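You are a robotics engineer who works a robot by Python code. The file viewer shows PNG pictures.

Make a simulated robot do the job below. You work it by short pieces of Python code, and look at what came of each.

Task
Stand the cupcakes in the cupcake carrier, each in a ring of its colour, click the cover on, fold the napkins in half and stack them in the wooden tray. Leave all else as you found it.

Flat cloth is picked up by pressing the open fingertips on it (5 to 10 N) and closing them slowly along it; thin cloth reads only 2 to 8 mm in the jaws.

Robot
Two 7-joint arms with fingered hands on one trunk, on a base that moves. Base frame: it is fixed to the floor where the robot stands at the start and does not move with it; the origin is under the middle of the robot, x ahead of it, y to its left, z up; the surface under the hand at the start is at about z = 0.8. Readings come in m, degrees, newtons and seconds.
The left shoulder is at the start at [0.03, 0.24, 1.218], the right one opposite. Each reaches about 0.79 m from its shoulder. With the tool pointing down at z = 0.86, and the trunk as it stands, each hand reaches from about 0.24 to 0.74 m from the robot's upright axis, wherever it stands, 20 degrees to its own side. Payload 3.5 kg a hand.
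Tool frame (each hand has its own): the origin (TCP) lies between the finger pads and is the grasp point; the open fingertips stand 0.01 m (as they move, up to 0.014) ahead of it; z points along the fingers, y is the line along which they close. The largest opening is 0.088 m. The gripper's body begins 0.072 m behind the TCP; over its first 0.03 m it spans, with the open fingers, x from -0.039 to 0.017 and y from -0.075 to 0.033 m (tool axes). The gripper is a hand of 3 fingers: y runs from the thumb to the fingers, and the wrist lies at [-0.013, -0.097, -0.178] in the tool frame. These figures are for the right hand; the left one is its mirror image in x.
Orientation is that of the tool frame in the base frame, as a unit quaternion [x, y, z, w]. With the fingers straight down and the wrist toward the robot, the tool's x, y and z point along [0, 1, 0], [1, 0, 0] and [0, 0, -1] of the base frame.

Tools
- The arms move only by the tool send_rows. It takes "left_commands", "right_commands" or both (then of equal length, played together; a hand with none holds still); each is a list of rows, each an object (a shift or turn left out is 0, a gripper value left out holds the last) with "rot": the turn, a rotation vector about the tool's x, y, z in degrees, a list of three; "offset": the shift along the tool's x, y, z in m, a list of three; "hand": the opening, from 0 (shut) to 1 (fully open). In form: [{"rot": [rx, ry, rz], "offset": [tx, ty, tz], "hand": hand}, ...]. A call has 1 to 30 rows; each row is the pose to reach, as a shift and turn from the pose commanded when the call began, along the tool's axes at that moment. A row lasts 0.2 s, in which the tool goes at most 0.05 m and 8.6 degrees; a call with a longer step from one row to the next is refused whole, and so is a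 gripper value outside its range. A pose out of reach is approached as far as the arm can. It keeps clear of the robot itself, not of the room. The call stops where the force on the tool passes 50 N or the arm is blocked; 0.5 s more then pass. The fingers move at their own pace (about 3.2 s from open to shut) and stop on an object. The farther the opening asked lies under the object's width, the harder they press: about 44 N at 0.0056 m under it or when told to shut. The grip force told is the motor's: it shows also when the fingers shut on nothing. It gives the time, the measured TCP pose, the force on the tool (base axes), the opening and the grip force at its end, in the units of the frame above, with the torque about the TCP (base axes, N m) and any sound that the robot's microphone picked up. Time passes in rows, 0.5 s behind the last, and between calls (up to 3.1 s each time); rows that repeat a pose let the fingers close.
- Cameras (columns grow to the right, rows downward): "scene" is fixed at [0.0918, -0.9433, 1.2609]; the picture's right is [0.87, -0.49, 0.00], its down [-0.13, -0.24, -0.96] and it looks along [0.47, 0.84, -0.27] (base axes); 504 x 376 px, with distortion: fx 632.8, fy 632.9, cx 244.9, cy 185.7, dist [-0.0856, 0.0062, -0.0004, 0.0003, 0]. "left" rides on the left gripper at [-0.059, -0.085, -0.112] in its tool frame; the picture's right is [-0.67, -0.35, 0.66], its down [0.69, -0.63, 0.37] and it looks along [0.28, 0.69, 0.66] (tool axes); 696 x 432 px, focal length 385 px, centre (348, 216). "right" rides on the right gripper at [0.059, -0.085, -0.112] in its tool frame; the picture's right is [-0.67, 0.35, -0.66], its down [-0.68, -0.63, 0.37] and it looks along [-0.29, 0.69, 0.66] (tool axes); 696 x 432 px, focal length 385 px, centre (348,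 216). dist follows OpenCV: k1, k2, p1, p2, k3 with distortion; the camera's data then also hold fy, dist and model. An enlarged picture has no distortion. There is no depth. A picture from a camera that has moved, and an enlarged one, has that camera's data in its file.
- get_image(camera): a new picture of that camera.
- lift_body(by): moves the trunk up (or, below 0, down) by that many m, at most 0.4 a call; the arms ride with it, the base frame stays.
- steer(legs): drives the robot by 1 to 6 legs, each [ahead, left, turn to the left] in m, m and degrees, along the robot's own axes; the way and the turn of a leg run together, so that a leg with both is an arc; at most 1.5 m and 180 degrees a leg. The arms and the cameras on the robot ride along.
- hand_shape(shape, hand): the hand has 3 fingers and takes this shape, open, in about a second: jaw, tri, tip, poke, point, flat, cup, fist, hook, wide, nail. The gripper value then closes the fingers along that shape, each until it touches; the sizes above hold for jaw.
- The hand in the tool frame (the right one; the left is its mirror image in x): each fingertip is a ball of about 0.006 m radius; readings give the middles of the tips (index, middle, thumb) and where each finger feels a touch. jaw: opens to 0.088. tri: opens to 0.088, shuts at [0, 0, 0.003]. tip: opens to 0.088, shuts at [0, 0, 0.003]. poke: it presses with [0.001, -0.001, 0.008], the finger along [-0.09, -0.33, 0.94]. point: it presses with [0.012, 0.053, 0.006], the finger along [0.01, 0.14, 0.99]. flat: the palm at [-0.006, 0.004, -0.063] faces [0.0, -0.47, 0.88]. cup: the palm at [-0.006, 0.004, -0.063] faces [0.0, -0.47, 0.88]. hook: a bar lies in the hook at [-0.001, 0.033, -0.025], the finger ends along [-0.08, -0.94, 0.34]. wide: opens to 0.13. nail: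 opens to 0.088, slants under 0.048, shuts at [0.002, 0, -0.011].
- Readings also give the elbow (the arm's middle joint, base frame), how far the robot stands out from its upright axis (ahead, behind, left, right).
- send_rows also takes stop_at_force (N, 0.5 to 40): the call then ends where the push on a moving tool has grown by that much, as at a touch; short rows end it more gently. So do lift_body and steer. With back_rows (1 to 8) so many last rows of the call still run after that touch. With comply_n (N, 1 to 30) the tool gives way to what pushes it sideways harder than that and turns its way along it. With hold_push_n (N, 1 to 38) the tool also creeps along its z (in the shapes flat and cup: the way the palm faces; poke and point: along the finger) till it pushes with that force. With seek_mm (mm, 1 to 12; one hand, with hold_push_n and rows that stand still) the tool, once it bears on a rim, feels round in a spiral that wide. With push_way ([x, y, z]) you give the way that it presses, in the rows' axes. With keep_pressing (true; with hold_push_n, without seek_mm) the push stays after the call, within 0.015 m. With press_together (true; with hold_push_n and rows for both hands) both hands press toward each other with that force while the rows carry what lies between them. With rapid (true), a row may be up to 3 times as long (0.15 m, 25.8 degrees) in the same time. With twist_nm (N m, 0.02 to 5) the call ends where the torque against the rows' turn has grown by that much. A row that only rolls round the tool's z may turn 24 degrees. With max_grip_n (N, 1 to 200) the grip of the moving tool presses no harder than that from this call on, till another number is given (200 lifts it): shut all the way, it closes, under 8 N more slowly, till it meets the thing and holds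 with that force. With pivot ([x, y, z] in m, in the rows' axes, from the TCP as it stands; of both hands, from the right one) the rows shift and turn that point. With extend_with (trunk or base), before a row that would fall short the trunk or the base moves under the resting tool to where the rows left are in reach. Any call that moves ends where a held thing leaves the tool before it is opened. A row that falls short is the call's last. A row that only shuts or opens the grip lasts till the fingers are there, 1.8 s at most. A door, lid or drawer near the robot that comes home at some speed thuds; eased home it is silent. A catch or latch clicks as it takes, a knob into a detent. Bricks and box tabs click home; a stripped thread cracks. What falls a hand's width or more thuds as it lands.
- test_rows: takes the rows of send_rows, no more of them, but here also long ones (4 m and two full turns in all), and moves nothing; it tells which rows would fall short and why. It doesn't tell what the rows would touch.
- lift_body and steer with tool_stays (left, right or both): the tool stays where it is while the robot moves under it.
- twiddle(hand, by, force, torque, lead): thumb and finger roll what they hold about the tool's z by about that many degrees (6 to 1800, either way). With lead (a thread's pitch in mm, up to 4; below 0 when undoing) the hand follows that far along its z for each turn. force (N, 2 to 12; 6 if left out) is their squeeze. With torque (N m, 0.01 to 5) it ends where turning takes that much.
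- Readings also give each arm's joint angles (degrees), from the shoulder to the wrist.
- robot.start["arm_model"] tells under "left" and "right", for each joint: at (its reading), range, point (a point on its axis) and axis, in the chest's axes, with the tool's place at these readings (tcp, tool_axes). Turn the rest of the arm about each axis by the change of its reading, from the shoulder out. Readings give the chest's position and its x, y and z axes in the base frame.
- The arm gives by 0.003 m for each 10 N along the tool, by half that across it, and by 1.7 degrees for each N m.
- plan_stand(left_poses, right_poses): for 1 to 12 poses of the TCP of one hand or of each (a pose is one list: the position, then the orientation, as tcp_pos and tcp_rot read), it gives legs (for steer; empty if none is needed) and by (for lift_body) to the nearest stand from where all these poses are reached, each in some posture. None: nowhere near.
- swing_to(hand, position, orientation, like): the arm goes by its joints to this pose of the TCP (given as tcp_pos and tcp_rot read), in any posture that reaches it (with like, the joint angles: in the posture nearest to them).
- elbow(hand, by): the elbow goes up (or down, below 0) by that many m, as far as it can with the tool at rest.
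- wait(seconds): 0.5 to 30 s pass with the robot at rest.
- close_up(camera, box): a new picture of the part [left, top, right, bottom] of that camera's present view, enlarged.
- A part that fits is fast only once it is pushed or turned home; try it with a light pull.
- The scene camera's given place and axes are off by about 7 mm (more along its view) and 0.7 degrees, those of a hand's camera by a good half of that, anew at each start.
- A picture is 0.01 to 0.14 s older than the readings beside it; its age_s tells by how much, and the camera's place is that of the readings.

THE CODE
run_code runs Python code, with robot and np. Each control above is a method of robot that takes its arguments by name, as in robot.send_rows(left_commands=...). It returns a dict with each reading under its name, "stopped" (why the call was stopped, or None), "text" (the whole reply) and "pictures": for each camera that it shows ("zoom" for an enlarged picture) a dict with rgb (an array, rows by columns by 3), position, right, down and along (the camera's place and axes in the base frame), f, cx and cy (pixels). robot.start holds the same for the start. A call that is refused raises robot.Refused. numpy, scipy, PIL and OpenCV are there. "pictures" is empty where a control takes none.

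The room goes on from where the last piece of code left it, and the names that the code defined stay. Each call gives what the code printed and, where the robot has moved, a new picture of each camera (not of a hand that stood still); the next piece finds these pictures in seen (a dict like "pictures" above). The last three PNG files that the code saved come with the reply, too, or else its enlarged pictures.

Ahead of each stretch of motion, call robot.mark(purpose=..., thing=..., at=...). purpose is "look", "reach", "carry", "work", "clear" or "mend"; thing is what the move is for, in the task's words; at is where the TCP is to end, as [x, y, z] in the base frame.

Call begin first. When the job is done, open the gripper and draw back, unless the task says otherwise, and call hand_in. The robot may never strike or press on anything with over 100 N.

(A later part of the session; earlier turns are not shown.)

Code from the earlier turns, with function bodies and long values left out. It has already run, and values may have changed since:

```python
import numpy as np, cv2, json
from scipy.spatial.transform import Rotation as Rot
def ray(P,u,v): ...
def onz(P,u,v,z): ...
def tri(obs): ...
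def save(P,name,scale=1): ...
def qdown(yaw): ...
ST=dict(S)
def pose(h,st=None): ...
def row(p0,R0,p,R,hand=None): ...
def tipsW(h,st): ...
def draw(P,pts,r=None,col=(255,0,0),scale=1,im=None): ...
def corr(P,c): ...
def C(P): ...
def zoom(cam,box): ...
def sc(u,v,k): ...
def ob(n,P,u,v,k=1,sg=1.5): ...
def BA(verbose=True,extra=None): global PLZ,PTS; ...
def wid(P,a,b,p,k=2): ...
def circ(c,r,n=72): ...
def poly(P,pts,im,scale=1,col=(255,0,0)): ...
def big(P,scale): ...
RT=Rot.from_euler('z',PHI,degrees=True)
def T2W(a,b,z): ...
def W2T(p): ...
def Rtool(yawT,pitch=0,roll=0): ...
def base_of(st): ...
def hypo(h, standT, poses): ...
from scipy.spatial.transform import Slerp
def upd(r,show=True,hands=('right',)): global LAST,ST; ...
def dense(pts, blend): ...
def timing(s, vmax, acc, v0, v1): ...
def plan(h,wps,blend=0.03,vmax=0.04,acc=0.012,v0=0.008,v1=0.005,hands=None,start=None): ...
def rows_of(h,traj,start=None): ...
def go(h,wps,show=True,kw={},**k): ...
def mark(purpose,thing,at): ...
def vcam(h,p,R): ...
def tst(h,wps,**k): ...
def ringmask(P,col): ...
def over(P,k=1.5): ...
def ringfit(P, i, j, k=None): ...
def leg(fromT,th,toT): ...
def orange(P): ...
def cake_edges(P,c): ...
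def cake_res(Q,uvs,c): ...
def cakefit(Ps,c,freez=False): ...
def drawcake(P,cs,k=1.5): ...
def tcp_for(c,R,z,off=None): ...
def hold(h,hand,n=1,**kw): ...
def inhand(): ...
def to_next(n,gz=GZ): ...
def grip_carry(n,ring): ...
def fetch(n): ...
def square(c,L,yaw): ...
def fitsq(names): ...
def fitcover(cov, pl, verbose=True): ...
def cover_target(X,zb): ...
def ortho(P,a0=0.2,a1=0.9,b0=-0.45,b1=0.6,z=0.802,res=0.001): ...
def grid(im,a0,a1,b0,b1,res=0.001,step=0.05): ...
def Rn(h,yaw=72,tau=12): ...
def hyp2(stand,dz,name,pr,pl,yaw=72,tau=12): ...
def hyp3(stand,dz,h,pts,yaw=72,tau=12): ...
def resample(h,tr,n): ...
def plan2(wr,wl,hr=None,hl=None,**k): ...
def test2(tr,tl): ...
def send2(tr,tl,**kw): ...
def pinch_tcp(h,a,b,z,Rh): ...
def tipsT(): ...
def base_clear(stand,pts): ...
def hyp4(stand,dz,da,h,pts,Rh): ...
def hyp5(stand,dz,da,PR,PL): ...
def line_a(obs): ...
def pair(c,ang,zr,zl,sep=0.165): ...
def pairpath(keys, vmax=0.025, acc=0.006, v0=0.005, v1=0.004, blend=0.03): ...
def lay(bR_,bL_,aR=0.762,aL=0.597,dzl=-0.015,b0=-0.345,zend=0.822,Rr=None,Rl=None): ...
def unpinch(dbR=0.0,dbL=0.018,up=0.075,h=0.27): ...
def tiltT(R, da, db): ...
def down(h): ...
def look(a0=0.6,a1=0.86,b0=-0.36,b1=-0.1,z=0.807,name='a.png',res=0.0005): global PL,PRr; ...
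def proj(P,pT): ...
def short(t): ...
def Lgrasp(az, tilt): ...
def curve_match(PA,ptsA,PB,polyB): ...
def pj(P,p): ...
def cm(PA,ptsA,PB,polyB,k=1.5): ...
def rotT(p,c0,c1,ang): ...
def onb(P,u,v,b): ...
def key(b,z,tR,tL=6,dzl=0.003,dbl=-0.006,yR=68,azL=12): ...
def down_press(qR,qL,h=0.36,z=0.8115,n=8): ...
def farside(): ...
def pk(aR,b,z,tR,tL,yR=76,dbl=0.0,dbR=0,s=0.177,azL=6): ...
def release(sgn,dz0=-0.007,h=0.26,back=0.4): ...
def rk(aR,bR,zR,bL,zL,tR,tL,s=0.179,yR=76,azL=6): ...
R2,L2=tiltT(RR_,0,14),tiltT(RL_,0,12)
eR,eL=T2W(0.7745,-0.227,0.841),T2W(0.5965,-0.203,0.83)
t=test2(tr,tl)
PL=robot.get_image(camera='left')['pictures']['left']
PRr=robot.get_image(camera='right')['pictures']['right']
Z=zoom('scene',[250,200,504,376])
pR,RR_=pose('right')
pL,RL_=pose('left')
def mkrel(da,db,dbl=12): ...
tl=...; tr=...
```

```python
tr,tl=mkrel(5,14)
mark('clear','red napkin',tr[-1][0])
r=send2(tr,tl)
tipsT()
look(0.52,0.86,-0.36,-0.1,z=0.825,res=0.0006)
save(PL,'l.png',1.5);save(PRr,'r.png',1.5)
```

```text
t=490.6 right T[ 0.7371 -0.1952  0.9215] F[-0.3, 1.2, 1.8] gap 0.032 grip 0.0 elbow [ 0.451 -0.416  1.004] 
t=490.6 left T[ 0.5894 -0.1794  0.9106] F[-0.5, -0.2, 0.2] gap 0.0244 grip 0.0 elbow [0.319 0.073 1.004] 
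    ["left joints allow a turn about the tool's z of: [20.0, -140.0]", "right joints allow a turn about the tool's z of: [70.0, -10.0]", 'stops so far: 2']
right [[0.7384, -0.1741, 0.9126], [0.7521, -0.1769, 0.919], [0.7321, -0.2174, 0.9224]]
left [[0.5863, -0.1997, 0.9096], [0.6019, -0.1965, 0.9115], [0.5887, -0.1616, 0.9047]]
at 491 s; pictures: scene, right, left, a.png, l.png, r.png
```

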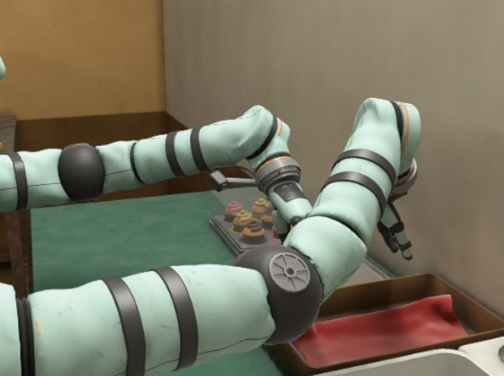

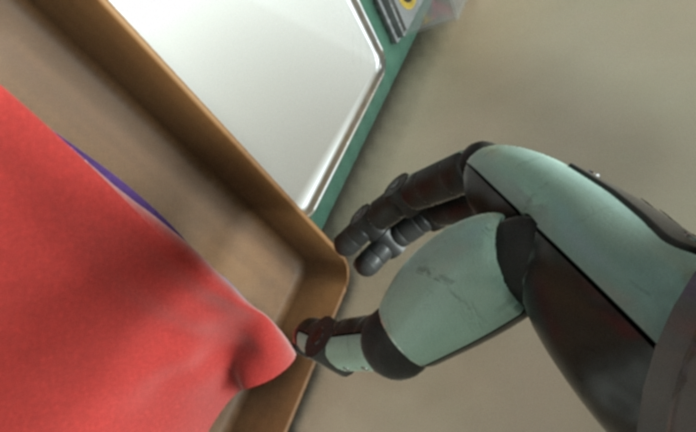

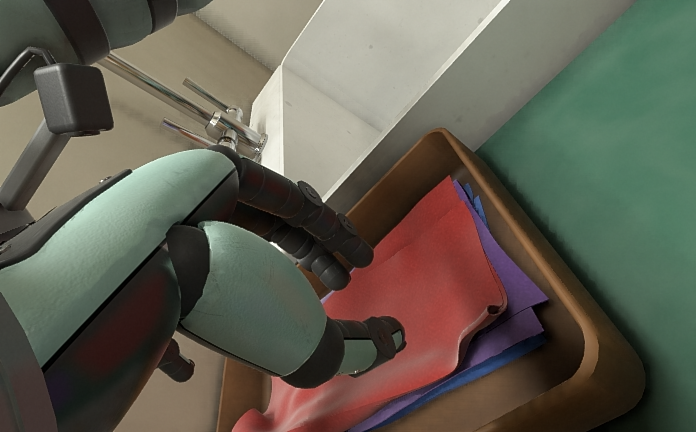

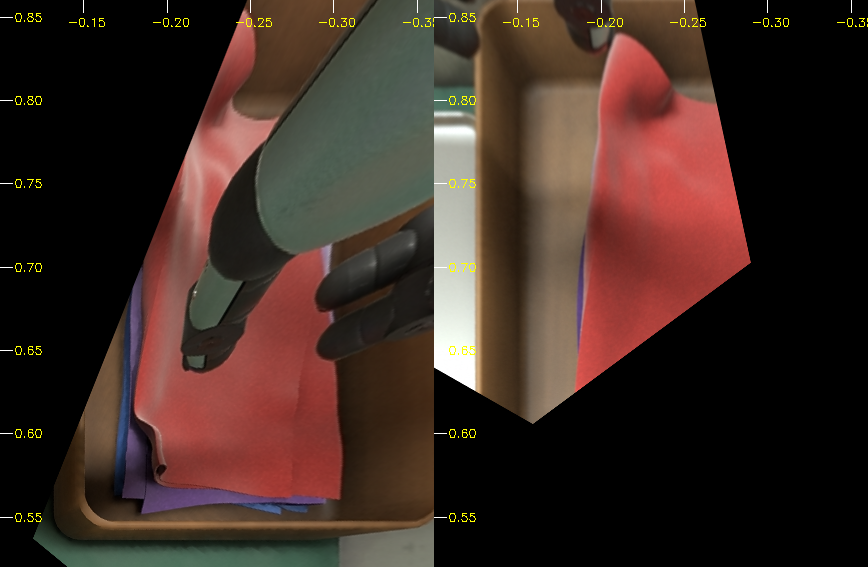

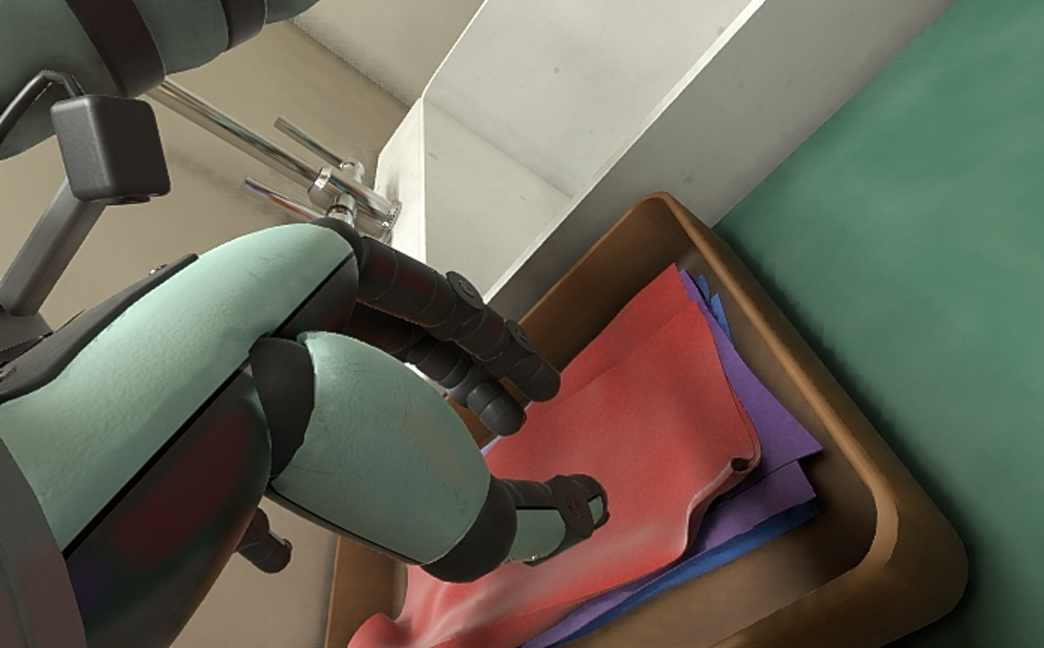

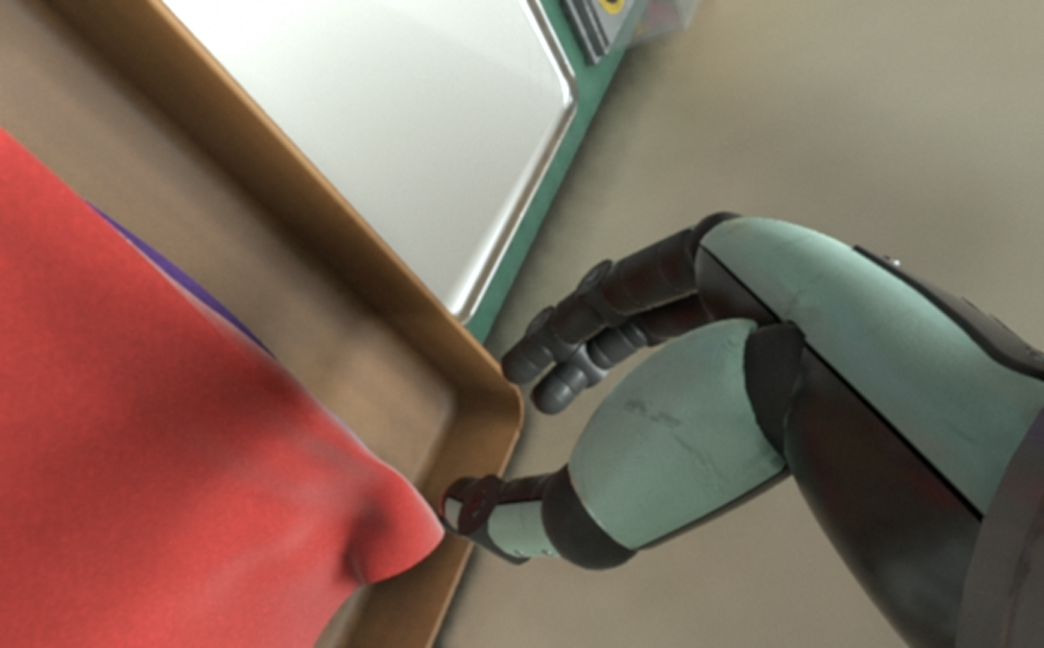

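```python
Z1=zoom('scene',[290,270,500,376]);save(Z1,'z1.png',2)
Z2=zoom('left',[330,150,570,390]);save(Z2,'z2.png',1.5)
Z3=zoom('right',[130,250,370,430]);save(Z3,'z3.png',1.5)
print(Z1['rgb'].shape,Z2['rgb'].shape,Z3['rgb'].shape)
```

```text
(376, 504, 3) (432, 696, 3) (432, 696, 3)
at 491 s; pictures: z1.png, z2.png, z3.png
```

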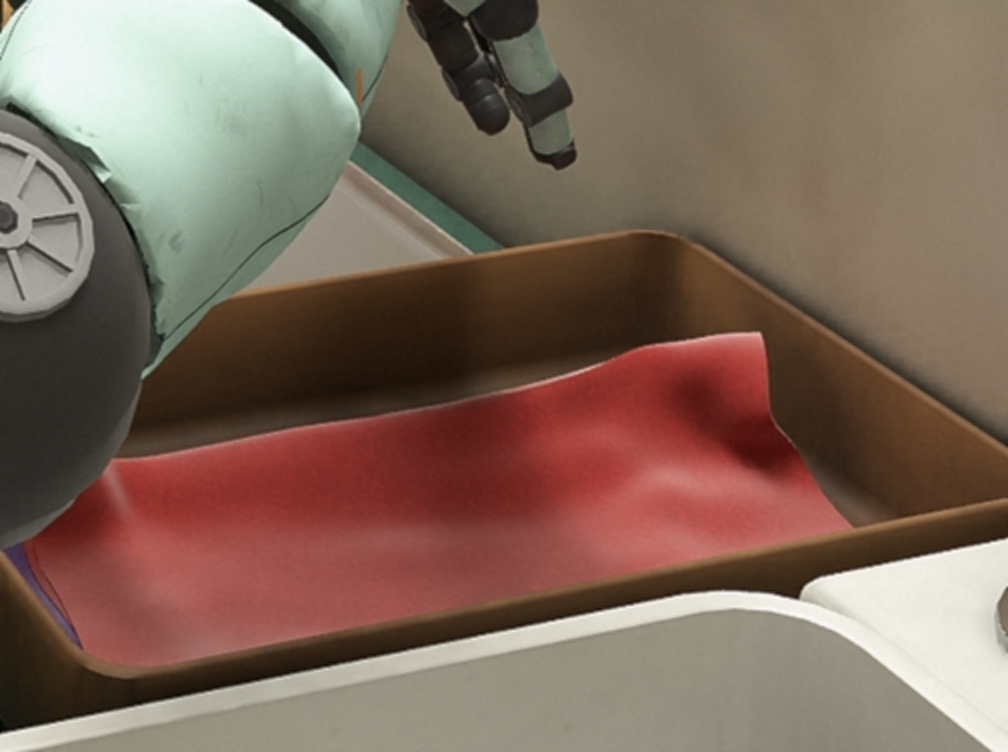

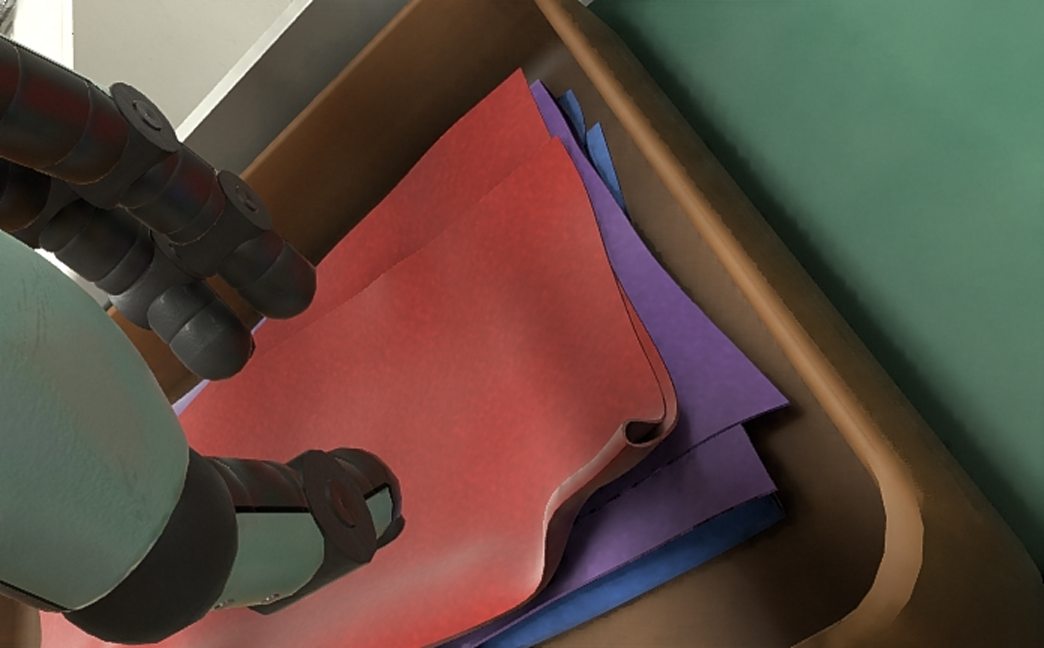

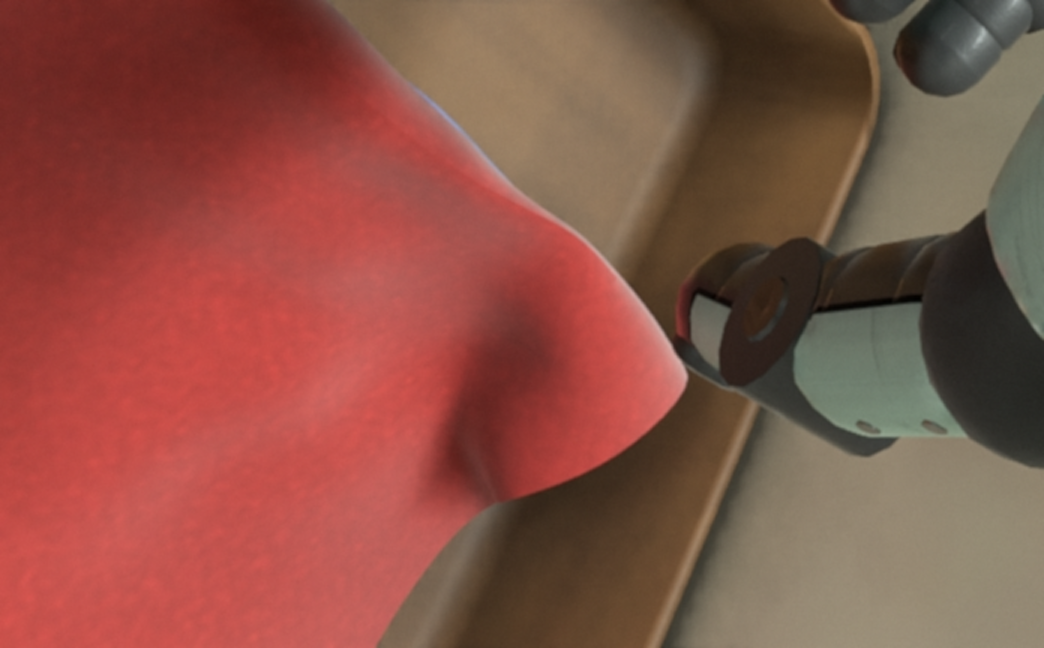

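```python
import linecache
def moved(P,pfrom,Rfrom,pto,Rto):
    Q=dict(P);D=Rto*Rfrom.inv()
    Q['position']=pto+D.apply(np.array(P['position'])-pfrom)
    for k in('right','down','along'):Q[k]=D.apply(np.array(P[k]))
    return Q
PLp=moved(PL,*pose('left'),pL,RL_)
for nm,(u0,v0),(u1,v1) in[('purple top corner',(766,435),(822,452)),('red bottom corner',(556,174),(675,263)),('purple fold end',(570,183),(685,270)),('blue c',(593,189),(702,275)),('purple low',(765,513),(817,497))]:
    p,e=tri([(PLp,*sc(u0,v0,1.5)),(PL,*sc(u1,v1,1.5))]);print(nm,W2T(p),e)
for z in(0.815,0.82,0.825,0.83):
    print(z,[W2T(onz(Z2,*sc(u,v,1.5),z)).round(3).tolist() for u,v in[(521,68),(558,137),(320,318),(255,322),(650,340),(640,432),(550,505),(540,590)]])
# far loop tip
p,e=tri([(Z1,*sc(760,333,2)),(Z3,*sc(688,375,1.5))]);print('tip',W2T(p),e)
p,e=tri([(Z1,*sc(775,425,2)),(Z3,*sc(497,502,1.5))]);print('base',W2T(p),e)
p,e=tri([(Z1,*sc(637,348,2)),(Z3,*sc(575,232,1.5))]);print('ridge',W2T(p),e)
```

```text
purple top corner [ 0.557  -0.1922  0.8073] [0.0004, 0.0004]
red bottom corner [ 0.5609 -0.2989  0.8259] [0.0, 0.0]
purple fold end [ 0.56   -0.296   0.8211] [0.0, 0.0]
blue c [ 0.5564 -0.2934  0.8141] [0.0001, 0.0001]
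purple low [ 0.5635 -0.1744  0.8182] [0.0003, 0.0003]
0.815 [[0.564, -0.313, 0.815], [0.565, -0.282, 0.815], [0.654, -0.29, 0.815], [0.68, -0.31, 0.815], [0.571, -0.217, 0.815], [0.582, -0.201, 0.815], [0.607, -0.198, 0.815], [0.617, -0.184, 0.815]]
0.82 [[0.563, -0.307, 0.82], [0.564, -0.277, 0.82], [0.65, -0.285, 0.82], [0.675, -0.303, 0.82], [0.569, -0.213, 0.82], [0.58, -0.197, 0.82], [0.605, -0.195, 0.82], [0.614, -0.181, 0.82]]
0.825 [[0.561, -0.3, 0.825], [0.562, -0.271, 0.825], [0.646, -0.279, 0.825], [0.671, -0.297, 0.825], [0.568, -0.209, 0.825], [0.579, -0.194, 0.825], [0.602, -0.192, 0.825], [0.611, -0.178, 0.825]]
0.83 [[0.56, -0.294, 0.83], [0.561, -0.266, 0.83], [0.642, -0.273, 0.83], [0.666, -0.291, 0.83], [0.566, -0.206, 0.83], [0.577, -0.191, 0.83], [0.599, -0.189, 0.83], [0.608, -0.176, 0.83]]
tip [ 0.8082 -0.2123  0.8578] [0.0039, 0.0039]
base [ 0.795  -0.2406  0.8435] [0.0033, 0.0033]
ridge [ 0.7716 -0.2036  0.8558] [0.0023, 0.0023]
at 491 s; pictures: none, as the robot has not moved
```

```python
RLs=Lgrasp(6,5)
tg=T2W(0.598,-0.236,0.8335)
wps=[(T2W(0.597,-0.232,0.865),RLs),(tg,RLs)]
t=tst('left',wps,vmax=0.02,acc=0.006,v0=0.006,v1=0.003,blend=0.02);print(t);assert 'every row' in t[1]
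mark('mend','red napkin',T2W(0.598,-0.262,0.827))
go('left',wps,vmax=0.02,acc=0.006,v0=0.006,v1=0.003,blend=0.02);tipsT()
A0=zoom('left',[300,100,600,400]);save(A0,'a.png',1.5)
```

```text
(8, 'every row is in reach')
t=493.3 left T[ 0.5989 -0.2364  0.8332] F[-0.5, 1.1, 0.6] gap 0.0244 grip 0.0 elbow [0.331 0.    0.992] 
    ["left joints allow a turn about the tool's z of: [10.0, -120.0]", 'stops so far: 2']
right [[0.7388, -0.1746, 0.9126], [0.7525, -0.1775, 0.919], [0.7325, -0.218, 0.9223]]
left [[0.5958, -0.2562, 0.8282], [0.6115, -0.2534, 0.8306], [0.5981, -0.2178, 0.8309]]
at 493 s; pictures: scene, left, a.png
```

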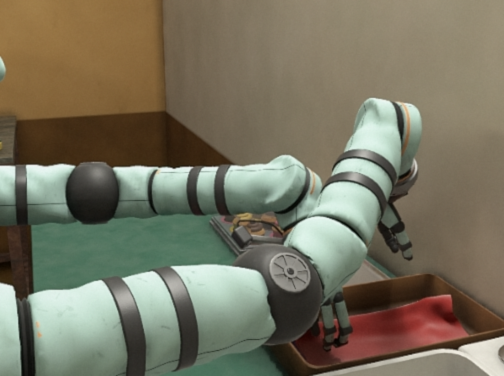

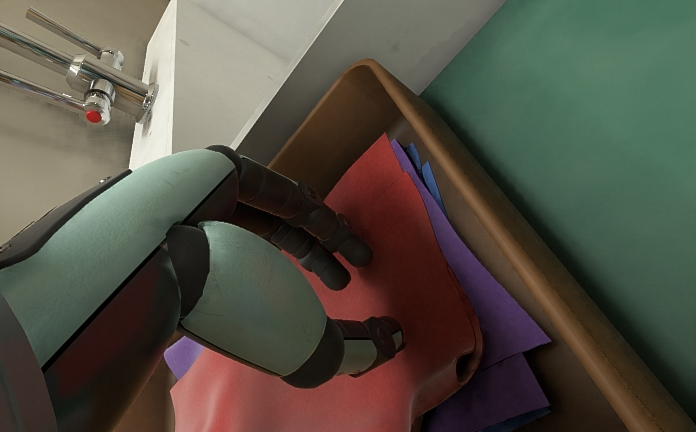

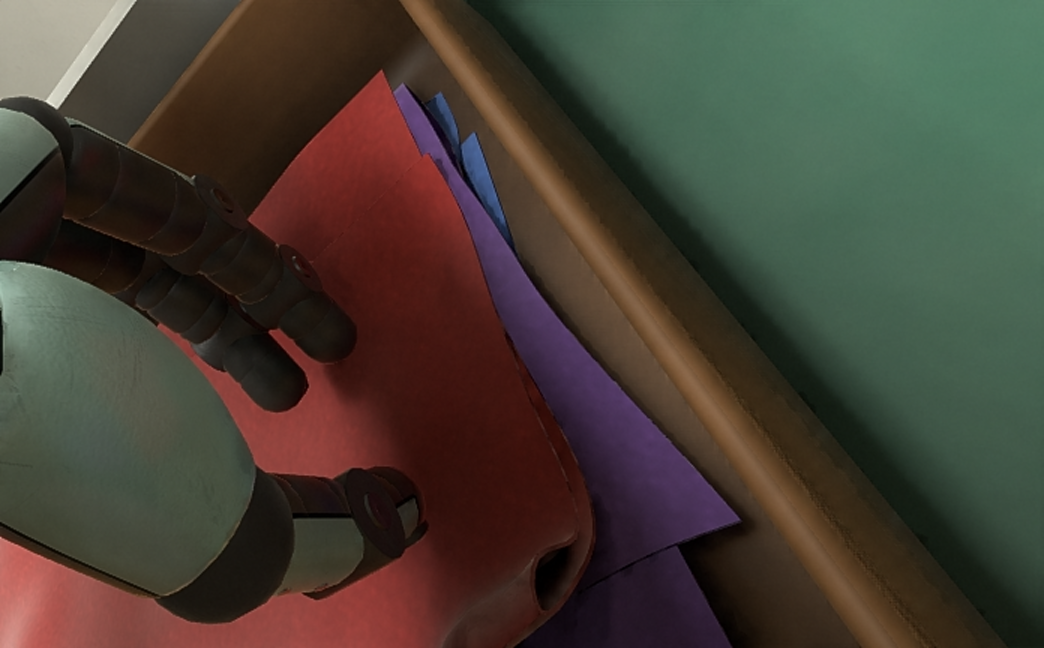

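```python
p,Rc=pose('left')
p1=T2W(0.598,-0.2365,0.829)
tr=[(p+(p1-p)*0.6,RLs,None),(p1,RLs,None)]+[(p1+T2W(0,-d,0),RLs,None) for d in(0.002,0.005,0.008,0.010)]
upd(robot.send_rows(left_commands=rows_of('left',tr)),True,('left',));tipsT()
A1=zoom('left',[300,100,600,400]);save(A1,'a.png',1.5)
box=(0.53,0.65,-0.33,-0.16)
save(np.hstack([grid(ortho(P,*box,z=0.824,res=0.0003),*box,res=0.0003,step=0.02) for P in (A0,A1)]),'b.png')
```

```text
t=495.0 left T[ 0.5973 -0.2466  0.8298] F[-0.2, 0.8, 1.1] gap 0.0244 grip 0.1 elbow [ 0.331 -0.008  0.991] 
    ["left joints allow a turn about the tool's z of: [10.0, -120.0]", 'stops so far: 2']
right [[0.7387, -0.1748, 0.9126], [0.7525, -0.1776, 0.919], [0.7324, -0.2181, 0.9223]]
left [[0.5942, -0.2663, 0.8247], [0.6099, -0.2635, 0.8271], [0.5965, -0.228, 0.8277]]
at 495 s; pictures: scene, left, a.png, b.png
```

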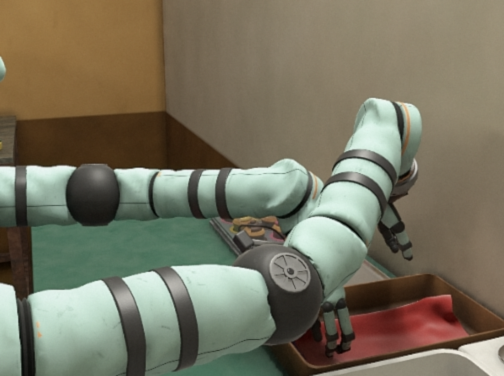

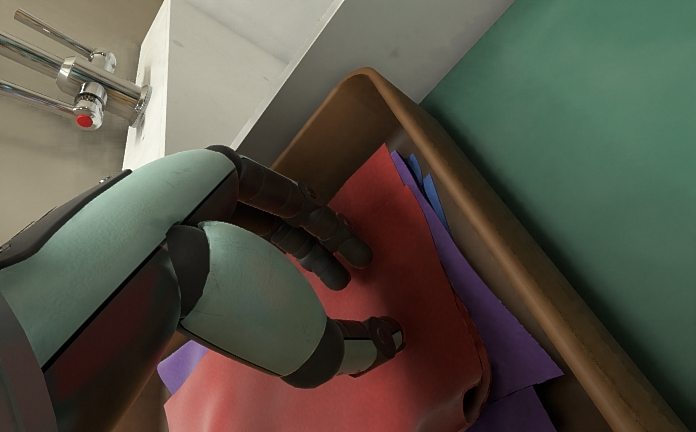

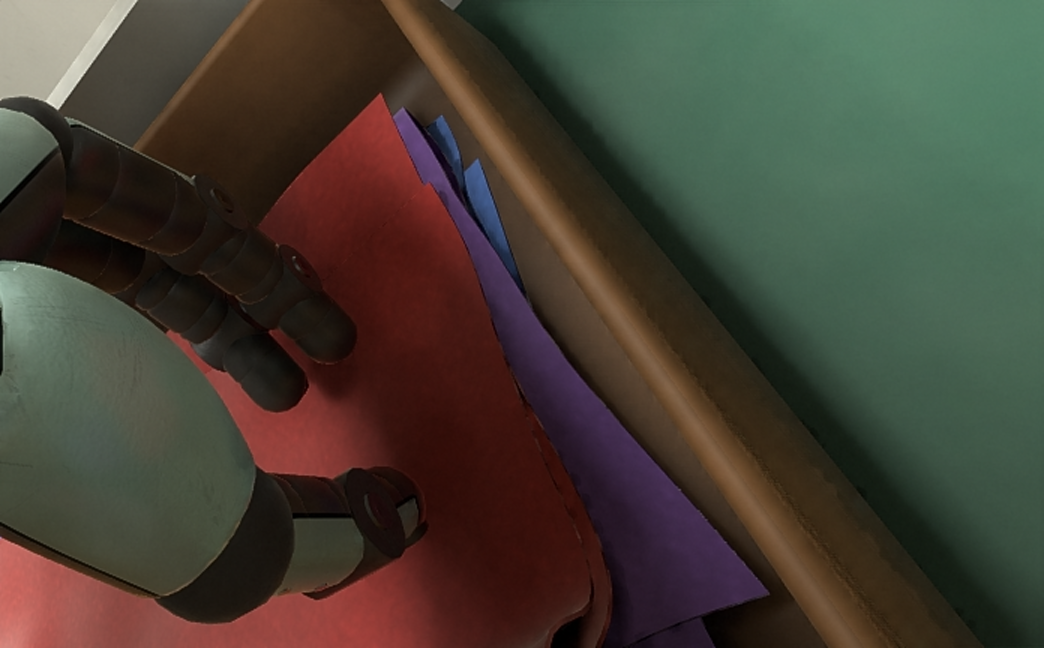

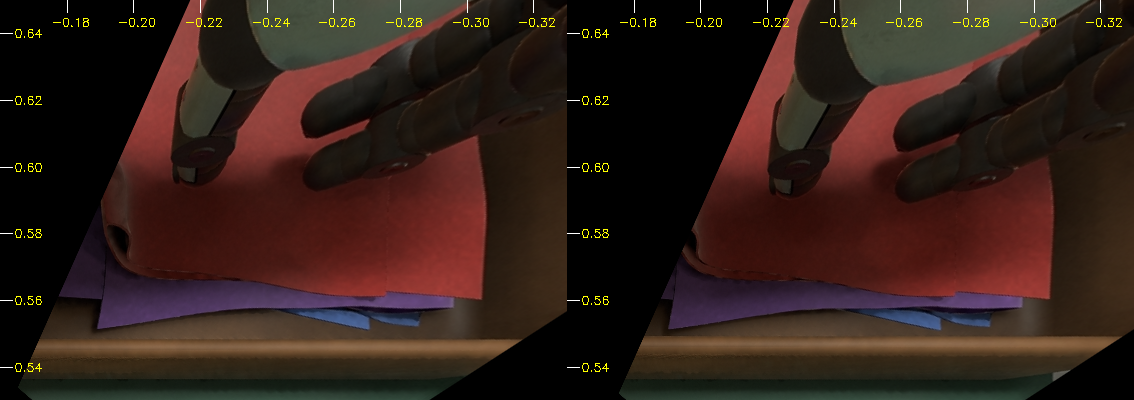

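```python
p,Rc=pose('left')
rows=[{}]*5+[row(p,Rc,p+T2W(0,-d,0),Rc) for d in(0.001,0.003,0.005,0.007,0.007)]
upd(robot.send_rows(left_commands=rows,hold_push_n=2.5,push_way=down('left')),True,('left',));tipsT()
A2=zoom('left',[300,100,600,430]);save(A2,'a.png',1.5)
save(np.hstack([grid(ortho(P,*box,z=0.823,res=0.0003),*box,res=0.0003,step=0.02) for P in (A1,A2)]),'b.png')
```

```text
t=497.2 left T[ 0.5976 -0.254   0.8274] F[-0.2, -0.3, 0.5] gap 0.0244 grip 0.1 elbow [ 0.331 -0.015  0.991] 
    ["left joints allow a turn about the tool's z of: [10.0, -110.0]", 'stops so far: 2']
right [[0.7387, -0.1748, 0.9126], [0.7525, -0.1776, 0.919], [0.7324, -0.2181, 0.9223]]
left [[0.5945, -0.2737, 0.8223], [0.6101, -0.2709, 0.8247], [0.5968, -0.2353, 0.8253]]
at 497 s; pictures: scene, left, a.png, b.png
```

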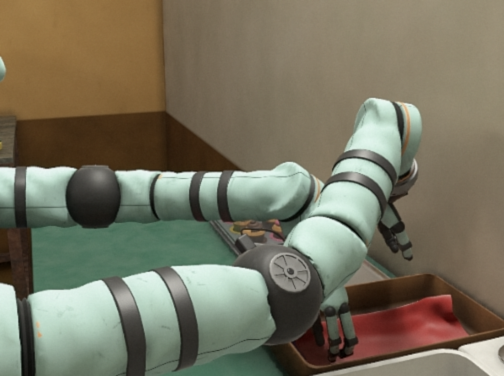

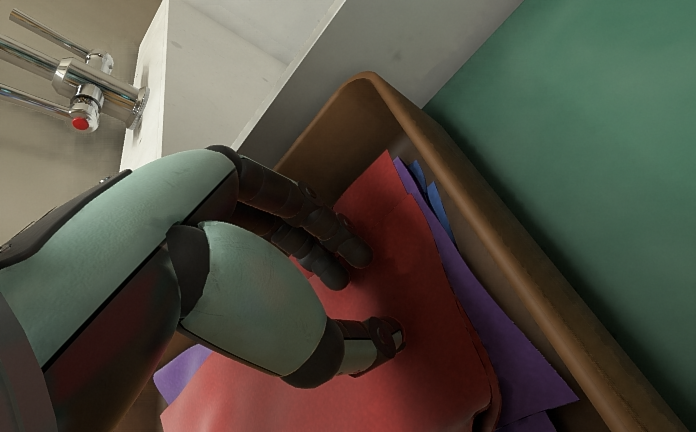

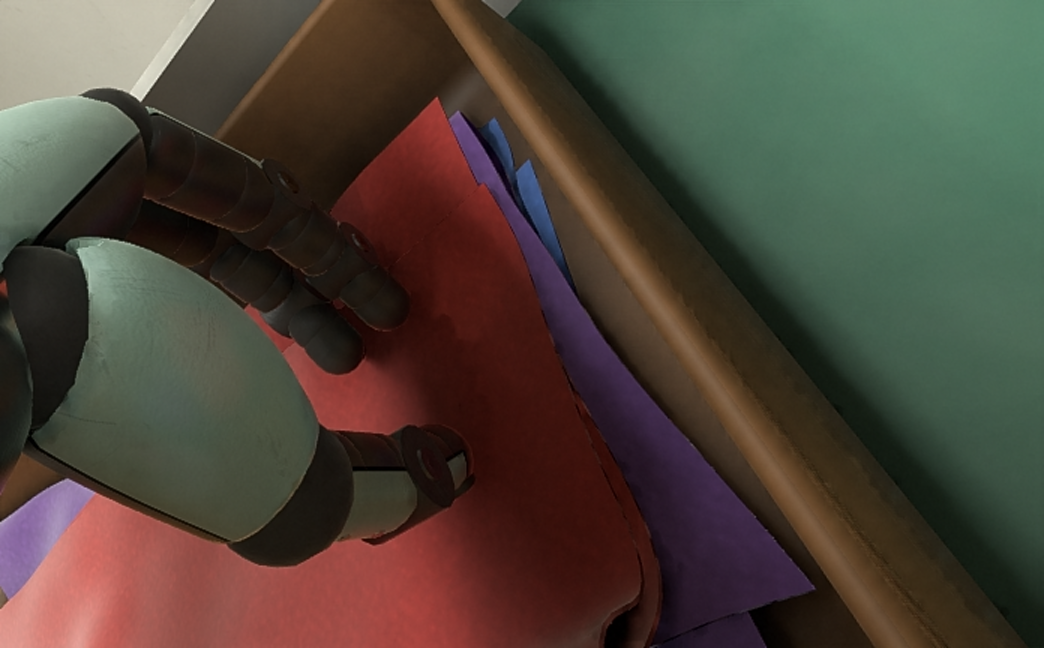

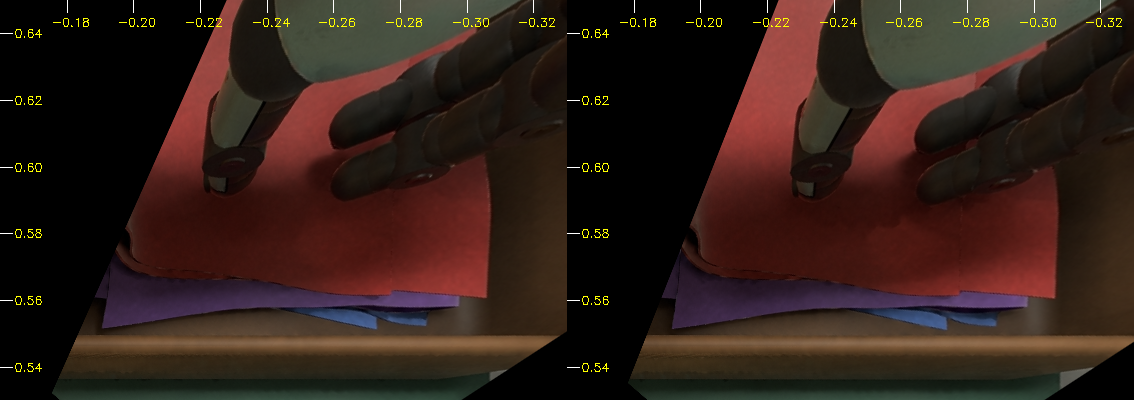

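```python
p,Rc=pose('left')
q=T2W(0.596,-0.240,0.8265)
tr=[(p+T2W(0,0.001,0.004),RLs,0.04),(p+T2W(0,0.006,0.005),RLs,0.04),(q+T2W(0,-0.002,0.005),RLs,0.04),(q+T2W(0,0,0.003),RLs,0.04),(q,RLs,0.04)]
upd(robot.send_rows(left_commands=rows_of('left',tr)),True,('left',))
p,Rc=pose('left')
rows=[{}]*7+[row(p,Rc,p+T2W(0,-d,0),Rc) for d in(0.001,0.003,0.005,0.007,0.008,0.008)]
upd(robot.send_rows(left_commands=rows,hold_push_n=5,push_way=down('left')),True,('left',));tipsT()
A3=zoom('left',[300,100,600,430]);save(A3,'a.png',1.5)
save(np.hstack([grid(ortho(P,*box,z=0.823,res=0.0003),*box,res=0.0003,step=0.02) for P in (A2,A3)]),'b.png')
```

```text
t=498.7 left T[ 0.5958 -0.2394  0.8266] F[-0.6, -1.1, 1.6] gap 0.0052 grip 0.1 elbow [0.33  0.001 0.988] 
    ["left joints allow a turn about the tool's z of: [10.0, -120.0]", 'stops so far: 2']
t=501.6 left T[ 0.5962 -0.2475  0.817 ] F[-0.4, 0.9, 3.5] gap 0.0028 grip 0.1 elbow [ 0.33  -0.007  0.983] 
    ["left joints allow a turn about the tool's z of: [10.0, -120.0]", 'stops so far: 2']
right [[0.7386, -0.1747, 0.9128], [0.7523, -0.1775, 0.9192], [0.7323, -0.218, 0.9225]]
left [[0.5926, -0.2562, 0.8137], [0.6064, -0.2544, 0.815], [0.5953, -0.2395, 0.8141]]
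at 502 s; pictures: scene, left, a.png, b.png
```

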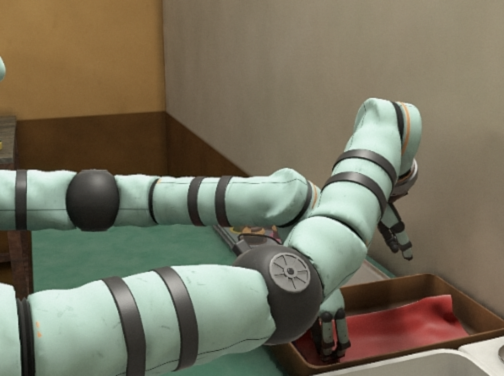

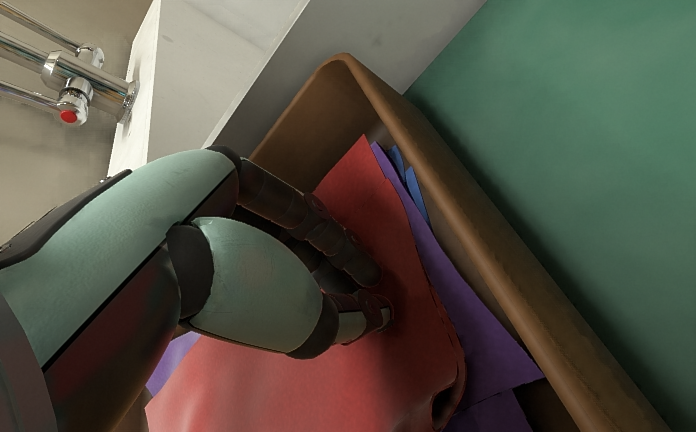

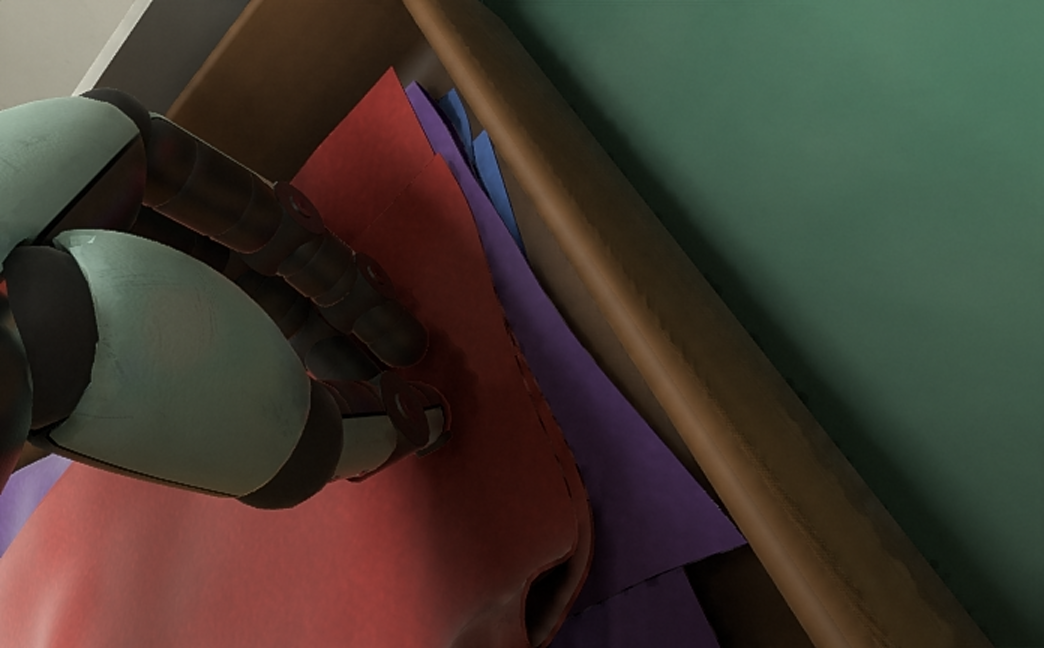

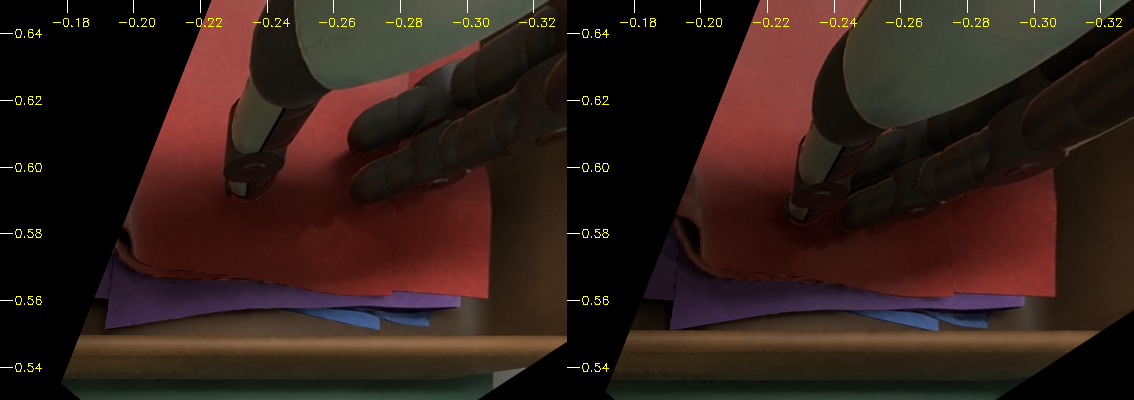

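```python
p,Rc=pose('left')
rows=[row(p,Rc,p+T2W(0,-d,0),Rc) for d in(0.001,0.003,0.005,0.007,0.008,0.008)]
upd(robot.send_rows(left_commands=rows,hold_push_n=4,push_way=down('left')),True,('left',));tipsT()
A4=zoom('left',[300,100,600,430]);save(A4,'a.png',1.5)
save(np.hstack([grid(ortho(P,*box,z=0.823,res=0.0003),*box,res=0.0003,step=0.02) for P in (A3,A4)]),'b.png')
```

```text
t=503.0 left T[ 0.5957 -0.2556  0.8171] F[1.2, 1.5, 4.0] gap 0.0024 grip 0.1 elbow [ 0.33  -0.015  0.984] 
    ["left joints allow a turn about the tool's z of: [10.0, -120.0]", 'stops so far: 2']
right [[0.7385, -0.1745, 0.9126], [0.7523, -0.1773, 0.919], [0.7323, -0.2178, 0.9224]]
left [[0.5914, -0.2633, 0.8139], [0.6059, -0.2624, 0.8151], [0.5948, -0.2475, 0.8142]]
at 503 s; pictures: scene, left, a.png, b.png
```

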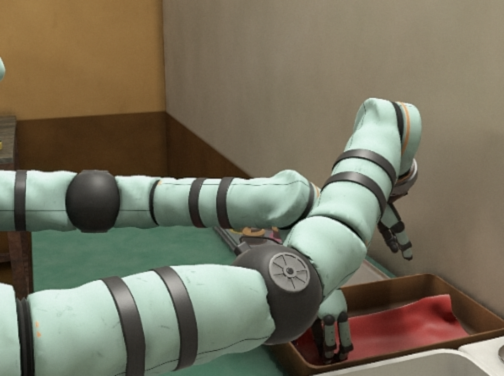

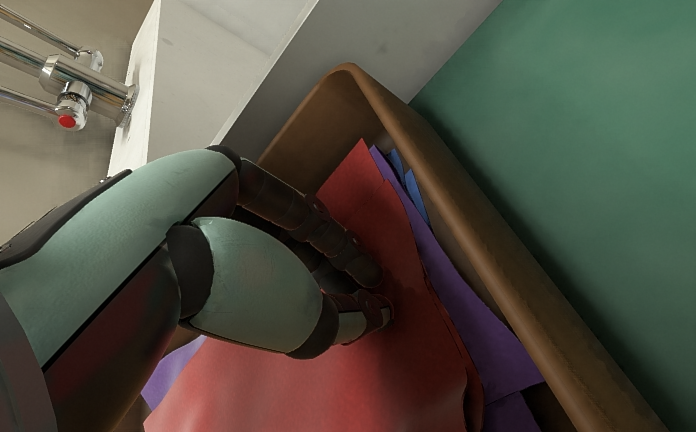

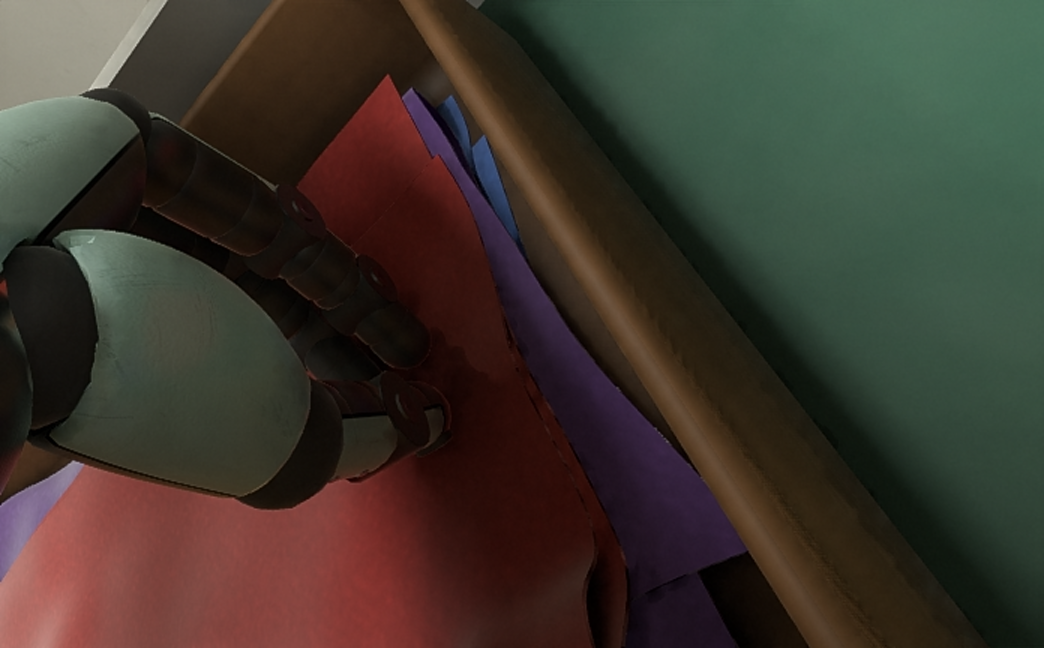

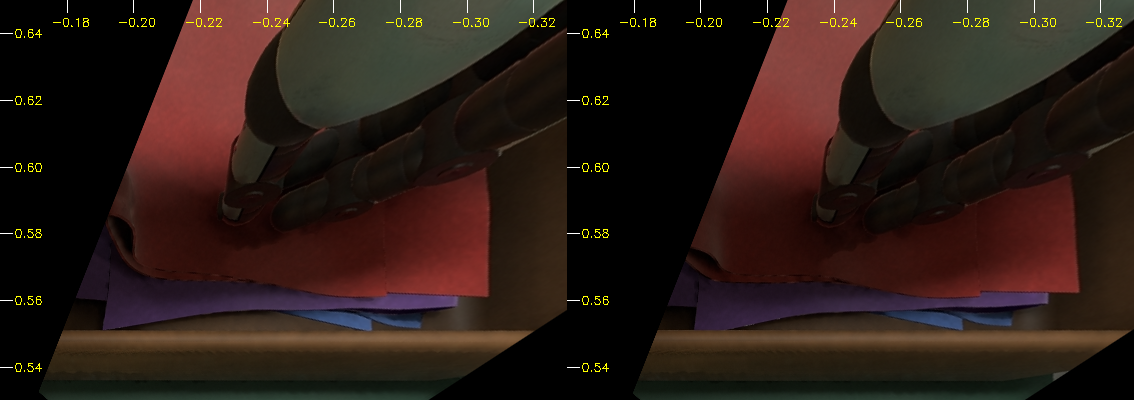

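```python
p,Rc=pose('left')
rows=[row(p,Rc,p+T2W(0,d,0),Rc) for d in(0.002,0.005,0.008,0.009)]
upd(robot.send_rows(left_commands=rows,hold_push_n=4,push_way=down('left')),True,('left',))
p,Rc=pose('left')
go('left',[(p+T2W(0,0,0.024),RLs),(T2W(0.590,-0.203,0.848),RLs)],vmax=0.015,acc=0.005,v0=0.005,v1=0.004,blend=0.008);tipsT()
A5=zoom('left',[280,100,600,430]);save(A5,'a.png',1.5)
box=(0.53,0.66,-0.33,-0.15)
save(np.hstack([grid(ortho(P,*box,z=0.823,res=0.0003),*box,res=0.0003,step=0.02) for P in (A4,A5)]),'b.png')
save(zoom('scene',[290,270,500,376]),'c.png',2)
```

```text
t=504.3 left T[ 0.5961 -0.2469  0.8162] F[-0.8, -0.7, 1.7] gap 0.0056 grip 0.1 elbow [ 0.33  -0.007  0.982] 
    ["left joints allow a turn about the tool's z of: [10.0, -120.0]", 'stops so far: 2']
t=506.2 left T[ 0.5895 -0.2024  0.848 ] F[-0.5, -0.9, 1.4] gap 0.0036 grip 0.1 elbow [0.327 0.038 0.991] 
    ["left joints allow a turn about the tool's z of: [20.0, -140.0]", 'stops so far: 2']
right [[0.7387, -0.1746, 0.9126], [0.7525, -0.1774, 0.919], [0.7325, -0.2179, 0.9224]]
left [[0.5859, -0.2109, 0.8438], [0.5993, -0.2078, 0.8459], [0.5883, -0.1949, 0.8451]]
at 506 s; pictures: scene, left, a.png, b.png, c.png
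```

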